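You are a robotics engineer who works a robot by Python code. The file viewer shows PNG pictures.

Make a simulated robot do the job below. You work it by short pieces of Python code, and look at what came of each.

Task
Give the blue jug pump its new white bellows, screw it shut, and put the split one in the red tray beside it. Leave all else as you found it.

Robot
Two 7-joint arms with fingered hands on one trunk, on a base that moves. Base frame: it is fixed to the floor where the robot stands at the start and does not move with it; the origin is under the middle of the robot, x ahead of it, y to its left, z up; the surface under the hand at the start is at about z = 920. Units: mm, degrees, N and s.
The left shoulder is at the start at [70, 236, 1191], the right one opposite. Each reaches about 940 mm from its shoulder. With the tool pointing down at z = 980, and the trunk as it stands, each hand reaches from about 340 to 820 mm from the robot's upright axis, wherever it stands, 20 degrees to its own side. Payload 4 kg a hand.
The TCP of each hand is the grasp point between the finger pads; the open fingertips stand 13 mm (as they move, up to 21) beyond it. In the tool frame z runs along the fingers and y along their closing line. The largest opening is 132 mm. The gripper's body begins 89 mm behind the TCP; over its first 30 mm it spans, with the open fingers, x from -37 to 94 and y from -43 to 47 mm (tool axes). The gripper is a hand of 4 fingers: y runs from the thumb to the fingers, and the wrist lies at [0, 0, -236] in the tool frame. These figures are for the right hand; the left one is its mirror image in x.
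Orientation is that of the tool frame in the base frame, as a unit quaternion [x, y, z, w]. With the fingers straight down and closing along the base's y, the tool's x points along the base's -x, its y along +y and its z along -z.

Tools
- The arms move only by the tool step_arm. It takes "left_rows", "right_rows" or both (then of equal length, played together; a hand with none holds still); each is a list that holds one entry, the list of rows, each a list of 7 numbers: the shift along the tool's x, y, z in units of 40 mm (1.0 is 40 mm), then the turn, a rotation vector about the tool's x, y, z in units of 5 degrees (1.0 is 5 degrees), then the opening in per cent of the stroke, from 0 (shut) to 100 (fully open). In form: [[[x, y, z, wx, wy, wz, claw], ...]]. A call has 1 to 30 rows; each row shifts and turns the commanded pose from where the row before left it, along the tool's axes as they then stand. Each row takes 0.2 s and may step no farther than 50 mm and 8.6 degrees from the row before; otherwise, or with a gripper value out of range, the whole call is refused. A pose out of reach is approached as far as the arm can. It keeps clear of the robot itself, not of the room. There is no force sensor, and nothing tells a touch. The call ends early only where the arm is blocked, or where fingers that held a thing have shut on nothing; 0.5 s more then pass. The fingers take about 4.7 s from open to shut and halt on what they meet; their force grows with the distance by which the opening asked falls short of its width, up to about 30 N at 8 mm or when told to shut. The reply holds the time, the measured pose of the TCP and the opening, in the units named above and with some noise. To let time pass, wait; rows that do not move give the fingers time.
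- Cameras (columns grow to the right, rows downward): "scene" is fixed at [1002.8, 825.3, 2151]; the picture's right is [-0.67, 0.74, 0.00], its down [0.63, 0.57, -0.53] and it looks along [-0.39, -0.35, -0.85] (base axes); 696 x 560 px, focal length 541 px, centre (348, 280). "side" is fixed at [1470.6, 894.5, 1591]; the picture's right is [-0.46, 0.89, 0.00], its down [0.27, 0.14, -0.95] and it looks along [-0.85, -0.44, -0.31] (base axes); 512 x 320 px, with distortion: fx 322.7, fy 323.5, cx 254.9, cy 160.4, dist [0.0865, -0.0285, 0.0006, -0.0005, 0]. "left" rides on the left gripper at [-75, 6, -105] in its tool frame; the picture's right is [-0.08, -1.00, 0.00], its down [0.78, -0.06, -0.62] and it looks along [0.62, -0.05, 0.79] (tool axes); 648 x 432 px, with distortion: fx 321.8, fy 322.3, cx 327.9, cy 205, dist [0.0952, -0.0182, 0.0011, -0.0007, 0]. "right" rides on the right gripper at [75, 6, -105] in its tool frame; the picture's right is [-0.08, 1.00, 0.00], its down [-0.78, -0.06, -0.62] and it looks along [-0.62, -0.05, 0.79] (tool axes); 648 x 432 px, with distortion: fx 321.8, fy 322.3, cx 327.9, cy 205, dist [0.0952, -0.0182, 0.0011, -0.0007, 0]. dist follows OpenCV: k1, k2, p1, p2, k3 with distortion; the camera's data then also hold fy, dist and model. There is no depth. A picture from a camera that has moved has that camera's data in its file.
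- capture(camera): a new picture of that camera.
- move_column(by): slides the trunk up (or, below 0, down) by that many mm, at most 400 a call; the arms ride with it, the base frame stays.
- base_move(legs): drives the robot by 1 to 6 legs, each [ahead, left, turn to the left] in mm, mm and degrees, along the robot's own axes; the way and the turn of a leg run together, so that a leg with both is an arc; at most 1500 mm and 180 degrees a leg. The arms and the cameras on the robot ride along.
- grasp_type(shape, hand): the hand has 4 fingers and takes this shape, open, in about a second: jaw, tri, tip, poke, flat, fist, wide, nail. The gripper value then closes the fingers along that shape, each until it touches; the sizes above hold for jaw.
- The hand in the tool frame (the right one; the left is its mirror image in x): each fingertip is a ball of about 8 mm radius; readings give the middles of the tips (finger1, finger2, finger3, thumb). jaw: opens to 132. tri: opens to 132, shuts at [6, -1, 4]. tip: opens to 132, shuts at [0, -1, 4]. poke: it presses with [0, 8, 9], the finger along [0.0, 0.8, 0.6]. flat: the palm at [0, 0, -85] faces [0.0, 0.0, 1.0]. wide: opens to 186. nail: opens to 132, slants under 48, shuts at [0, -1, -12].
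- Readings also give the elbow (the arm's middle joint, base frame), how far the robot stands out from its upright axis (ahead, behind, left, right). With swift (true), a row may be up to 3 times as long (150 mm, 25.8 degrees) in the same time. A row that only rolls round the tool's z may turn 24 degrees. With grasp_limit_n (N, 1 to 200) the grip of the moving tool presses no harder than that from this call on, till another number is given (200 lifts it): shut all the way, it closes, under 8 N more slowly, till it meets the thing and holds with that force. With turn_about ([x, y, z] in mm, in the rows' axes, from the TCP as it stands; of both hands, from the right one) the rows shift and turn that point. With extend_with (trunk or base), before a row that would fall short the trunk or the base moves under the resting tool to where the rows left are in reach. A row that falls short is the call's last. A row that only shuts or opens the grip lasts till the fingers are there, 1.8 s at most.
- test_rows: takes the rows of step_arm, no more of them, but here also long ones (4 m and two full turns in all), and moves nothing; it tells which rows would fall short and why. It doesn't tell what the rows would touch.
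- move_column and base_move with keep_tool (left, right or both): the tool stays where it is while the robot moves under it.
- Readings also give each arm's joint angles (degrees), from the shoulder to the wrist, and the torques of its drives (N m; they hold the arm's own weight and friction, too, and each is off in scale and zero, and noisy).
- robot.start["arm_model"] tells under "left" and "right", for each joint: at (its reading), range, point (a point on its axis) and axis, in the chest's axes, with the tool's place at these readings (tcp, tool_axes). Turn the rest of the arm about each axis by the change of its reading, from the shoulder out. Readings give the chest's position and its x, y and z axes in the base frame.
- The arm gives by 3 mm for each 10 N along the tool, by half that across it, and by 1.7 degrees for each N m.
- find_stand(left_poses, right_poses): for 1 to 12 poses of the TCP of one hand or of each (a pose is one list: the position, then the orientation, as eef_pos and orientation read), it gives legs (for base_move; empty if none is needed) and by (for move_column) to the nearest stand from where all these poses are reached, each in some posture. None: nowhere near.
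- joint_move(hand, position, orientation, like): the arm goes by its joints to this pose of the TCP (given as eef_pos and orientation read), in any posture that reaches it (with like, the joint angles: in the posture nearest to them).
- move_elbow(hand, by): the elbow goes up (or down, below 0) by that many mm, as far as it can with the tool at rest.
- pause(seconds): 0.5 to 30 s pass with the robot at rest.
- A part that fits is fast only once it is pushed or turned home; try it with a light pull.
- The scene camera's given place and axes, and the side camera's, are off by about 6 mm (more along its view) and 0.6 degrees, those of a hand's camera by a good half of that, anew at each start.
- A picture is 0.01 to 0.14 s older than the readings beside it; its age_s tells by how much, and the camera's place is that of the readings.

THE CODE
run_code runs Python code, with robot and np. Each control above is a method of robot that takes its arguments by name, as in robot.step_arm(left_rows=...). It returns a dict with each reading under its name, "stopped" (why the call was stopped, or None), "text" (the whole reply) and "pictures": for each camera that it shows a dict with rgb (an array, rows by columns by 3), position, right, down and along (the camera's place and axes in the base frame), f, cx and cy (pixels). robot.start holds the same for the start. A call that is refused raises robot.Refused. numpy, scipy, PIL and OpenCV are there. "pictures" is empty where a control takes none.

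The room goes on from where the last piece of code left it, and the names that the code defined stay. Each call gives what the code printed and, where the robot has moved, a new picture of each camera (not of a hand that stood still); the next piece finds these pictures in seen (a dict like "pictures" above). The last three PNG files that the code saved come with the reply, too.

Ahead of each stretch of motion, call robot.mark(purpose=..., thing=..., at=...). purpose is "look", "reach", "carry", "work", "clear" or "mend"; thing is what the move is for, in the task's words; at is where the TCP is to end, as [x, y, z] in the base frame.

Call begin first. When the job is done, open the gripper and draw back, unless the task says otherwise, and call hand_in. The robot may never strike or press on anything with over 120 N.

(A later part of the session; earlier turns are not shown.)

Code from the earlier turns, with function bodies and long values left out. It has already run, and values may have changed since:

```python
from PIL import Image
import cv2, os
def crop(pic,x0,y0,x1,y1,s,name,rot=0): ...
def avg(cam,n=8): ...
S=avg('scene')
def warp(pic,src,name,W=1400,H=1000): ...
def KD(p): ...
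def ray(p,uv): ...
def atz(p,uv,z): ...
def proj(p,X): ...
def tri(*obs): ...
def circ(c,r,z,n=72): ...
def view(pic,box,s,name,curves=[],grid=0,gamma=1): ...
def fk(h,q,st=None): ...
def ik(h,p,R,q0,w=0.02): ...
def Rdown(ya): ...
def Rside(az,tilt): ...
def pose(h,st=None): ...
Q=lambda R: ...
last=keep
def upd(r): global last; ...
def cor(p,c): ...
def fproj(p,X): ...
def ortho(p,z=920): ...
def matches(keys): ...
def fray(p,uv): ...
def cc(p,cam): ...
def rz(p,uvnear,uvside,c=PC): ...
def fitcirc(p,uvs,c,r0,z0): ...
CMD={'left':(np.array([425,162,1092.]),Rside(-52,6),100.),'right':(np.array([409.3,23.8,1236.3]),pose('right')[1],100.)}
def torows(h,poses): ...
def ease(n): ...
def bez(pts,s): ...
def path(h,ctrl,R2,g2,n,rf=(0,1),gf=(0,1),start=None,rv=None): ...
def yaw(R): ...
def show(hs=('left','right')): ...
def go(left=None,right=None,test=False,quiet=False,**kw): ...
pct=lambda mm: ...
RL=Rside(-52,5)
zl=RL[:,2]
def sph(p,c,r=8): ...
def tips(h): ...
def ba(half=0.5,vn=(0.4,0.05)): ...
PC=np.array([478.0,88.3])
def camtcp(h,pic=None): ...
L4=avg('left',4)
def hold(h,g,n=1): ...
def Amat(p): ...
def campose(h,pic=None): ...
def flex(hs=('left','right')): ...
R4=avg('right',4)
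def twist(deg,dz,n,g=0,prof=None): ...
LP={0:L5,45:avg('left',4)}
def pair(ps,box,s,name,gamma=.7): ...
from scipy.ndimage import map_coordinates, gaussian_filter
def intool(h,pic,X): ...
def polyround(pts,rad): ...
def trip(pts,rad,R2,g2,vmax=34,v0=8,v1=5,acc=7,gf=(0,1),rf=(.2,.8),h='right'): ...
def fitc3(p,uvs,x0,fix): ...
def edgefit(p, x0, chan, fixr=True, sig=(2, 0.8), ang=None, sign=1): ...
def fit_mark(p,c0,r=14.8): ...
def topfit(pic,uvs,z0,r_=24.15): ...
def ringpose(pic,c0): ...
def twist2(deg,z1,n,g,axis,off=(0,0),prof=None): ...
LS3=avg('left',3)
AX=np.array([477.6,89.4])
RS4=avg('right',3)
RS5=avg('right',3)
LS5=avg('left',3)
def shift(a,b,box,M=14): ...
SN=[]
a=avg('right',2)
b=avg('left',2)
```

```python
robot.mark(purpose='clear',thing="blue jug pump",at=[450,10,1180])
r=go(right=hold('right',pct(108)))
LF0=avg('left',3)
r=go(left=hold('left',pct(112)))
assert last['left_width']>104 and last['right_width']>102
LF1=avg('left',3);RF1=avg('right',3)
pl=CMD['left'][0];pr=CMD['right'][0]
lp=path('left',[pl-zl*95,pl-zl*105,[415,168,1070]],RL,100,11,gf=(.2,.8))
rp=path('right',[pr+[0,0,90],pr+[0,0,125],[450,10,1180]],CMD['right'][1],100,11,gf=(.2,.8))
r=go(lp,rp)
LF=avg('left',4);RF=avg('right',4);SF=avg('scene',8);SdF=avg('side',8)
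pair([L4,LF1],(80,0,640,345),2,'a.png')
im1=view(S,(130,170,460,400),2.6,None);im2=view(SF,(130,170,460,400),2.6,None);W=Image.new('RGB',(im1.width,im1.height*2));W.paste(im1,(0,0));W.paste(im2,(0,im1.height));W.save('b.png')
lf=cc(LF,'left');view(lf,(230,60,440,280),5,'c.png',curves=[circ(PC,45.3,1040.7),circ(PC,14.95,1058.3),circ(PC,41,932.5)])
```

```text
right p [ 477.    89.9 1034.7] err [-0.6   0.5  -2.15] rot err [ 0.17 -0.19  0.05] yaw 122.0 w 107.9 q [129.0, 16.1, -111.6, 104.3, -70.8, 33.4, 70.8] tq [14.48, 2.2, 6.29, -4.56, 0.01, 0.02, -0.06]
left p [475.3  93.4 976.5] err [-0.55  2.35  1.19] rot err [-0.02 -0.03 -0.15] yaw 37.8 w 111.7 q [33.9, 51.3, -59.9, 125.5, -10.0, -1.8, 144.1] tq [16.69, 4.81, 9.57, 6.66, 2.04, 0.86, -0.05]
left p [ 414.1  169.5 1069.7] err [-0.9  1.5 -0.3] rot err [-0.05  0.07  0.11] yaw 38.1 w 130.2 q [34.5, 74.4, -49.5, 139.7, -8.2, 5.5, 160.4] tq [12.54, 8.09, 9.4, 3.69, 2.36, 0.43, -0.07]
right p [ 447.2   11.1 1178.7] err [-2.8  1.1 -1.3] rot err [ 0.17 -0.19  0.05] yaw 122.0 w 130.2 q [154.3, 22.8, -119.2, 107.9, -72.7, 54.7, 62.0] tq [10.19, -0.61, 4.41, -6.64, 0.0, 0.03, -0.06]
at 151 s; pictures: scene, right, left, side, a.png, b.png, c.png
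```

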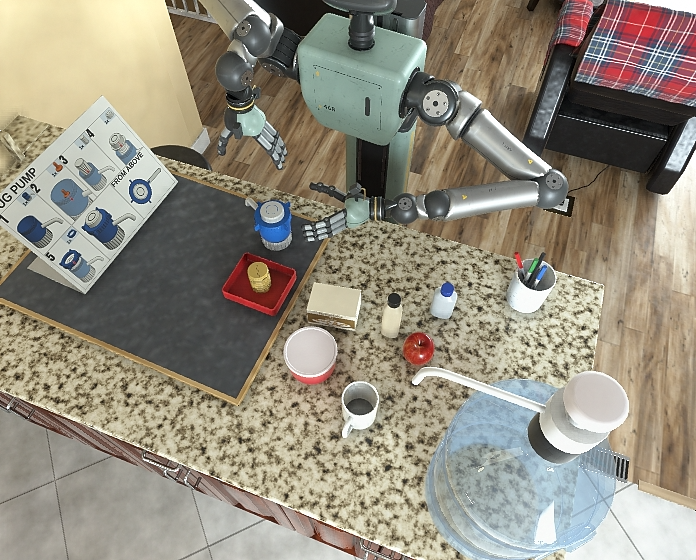

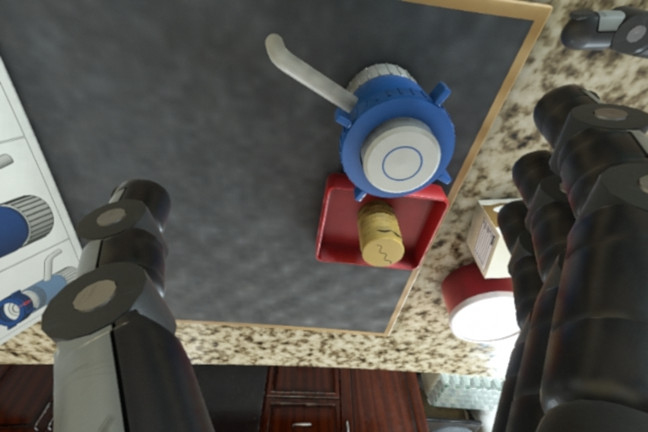

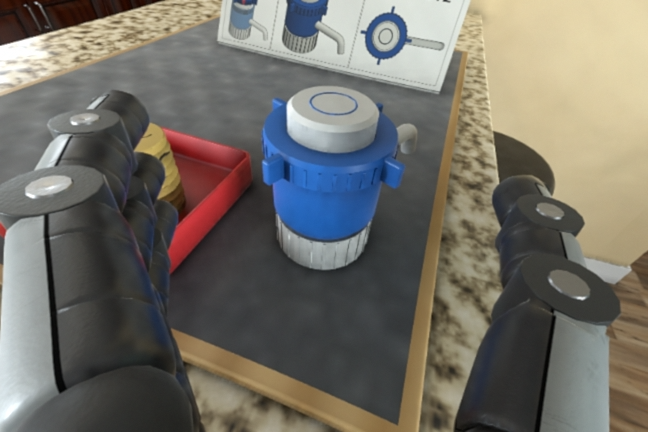

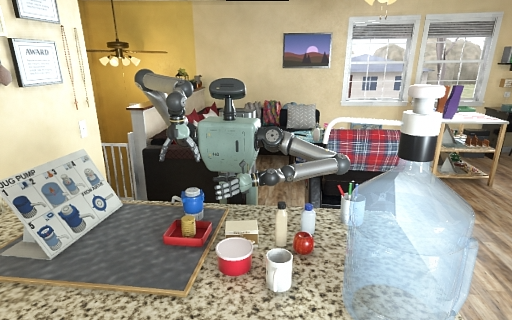

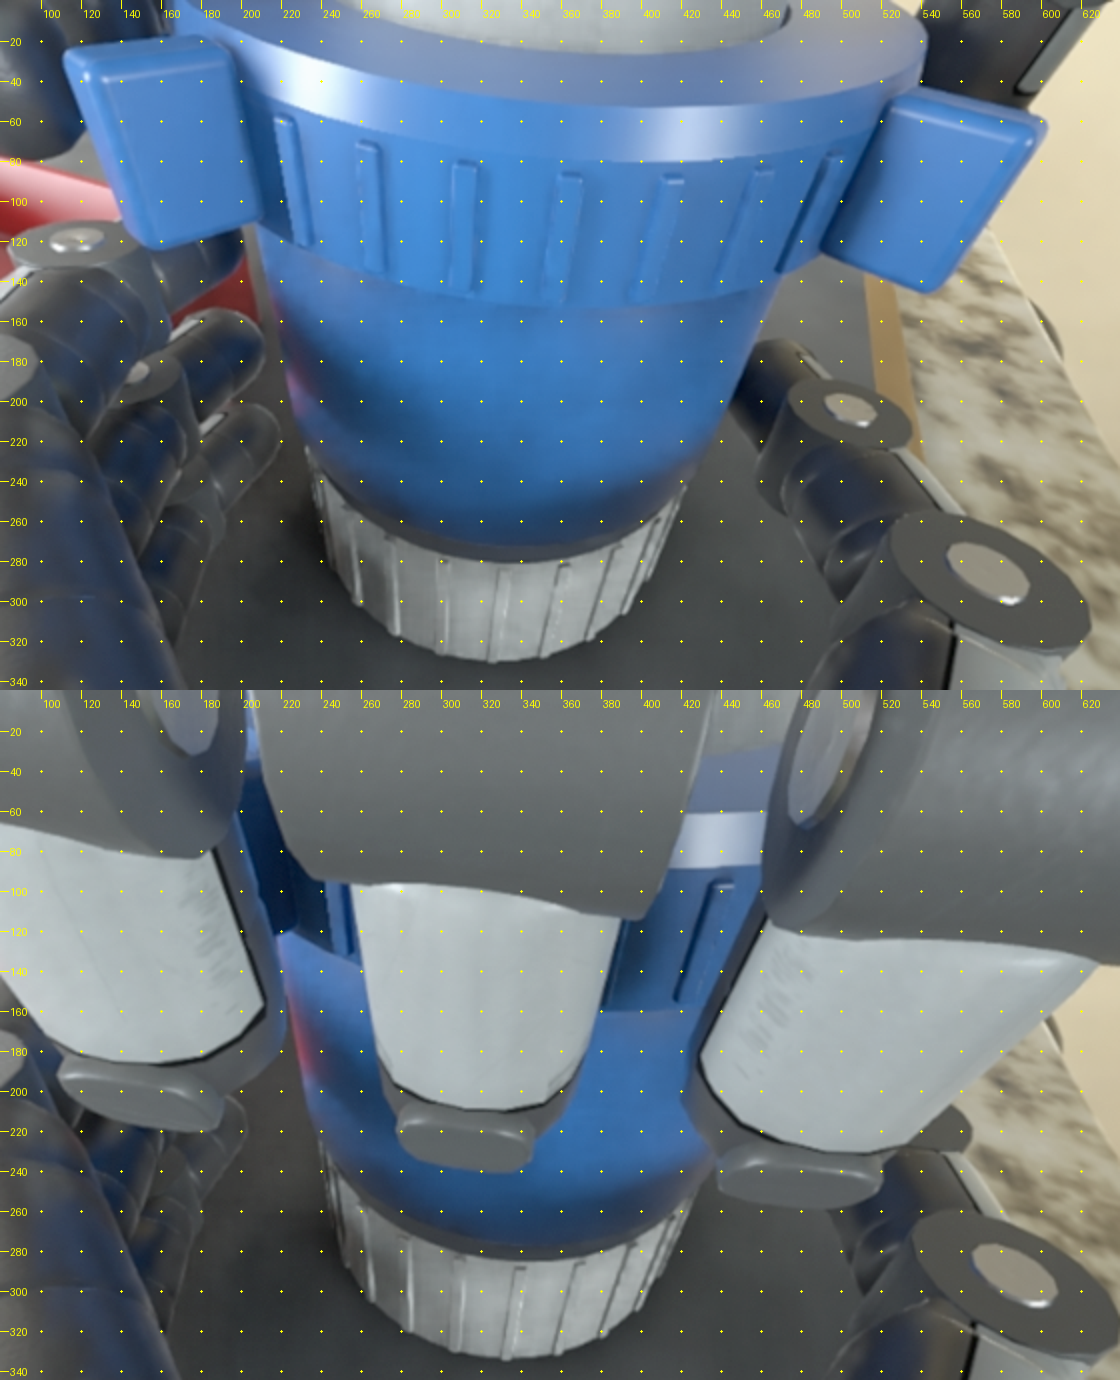

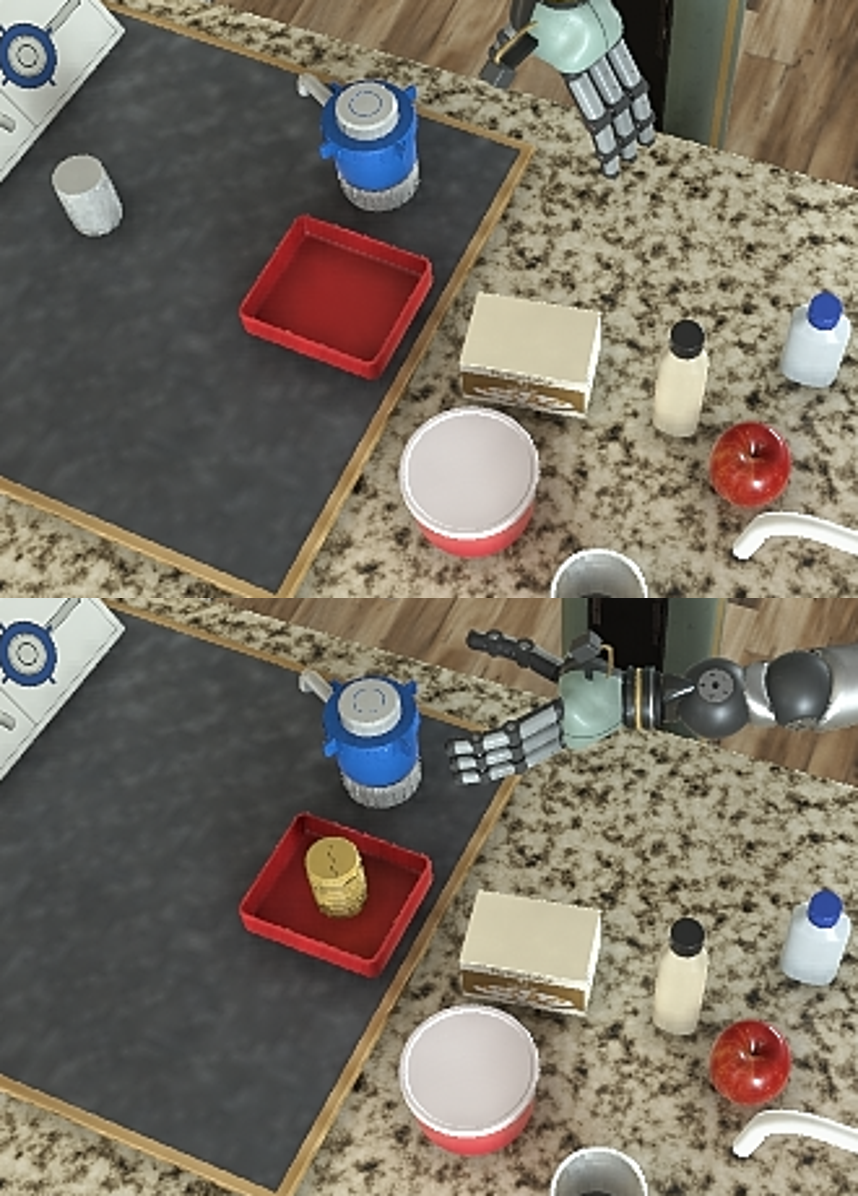

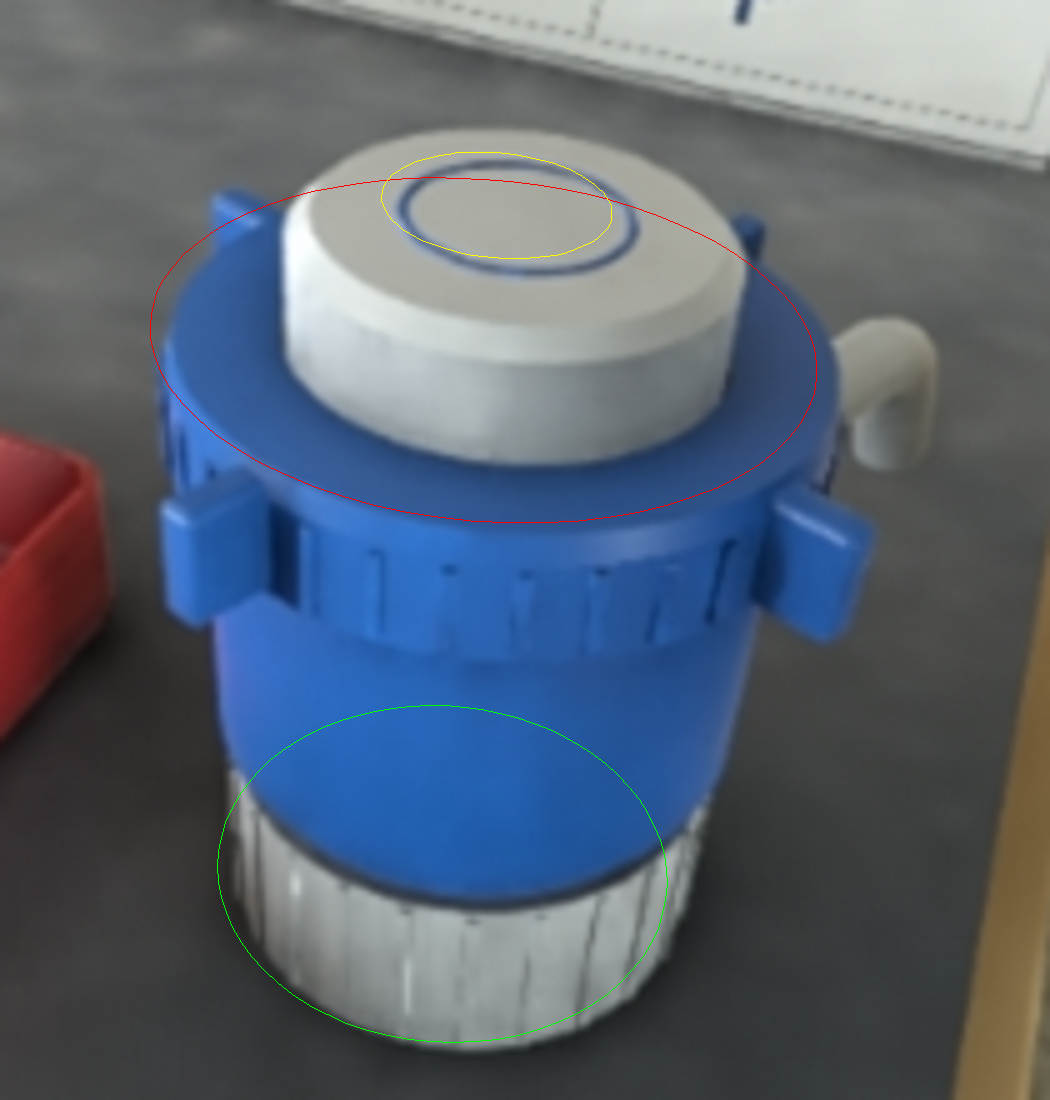

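Request:
hand_in()

```text
Handed in.
```

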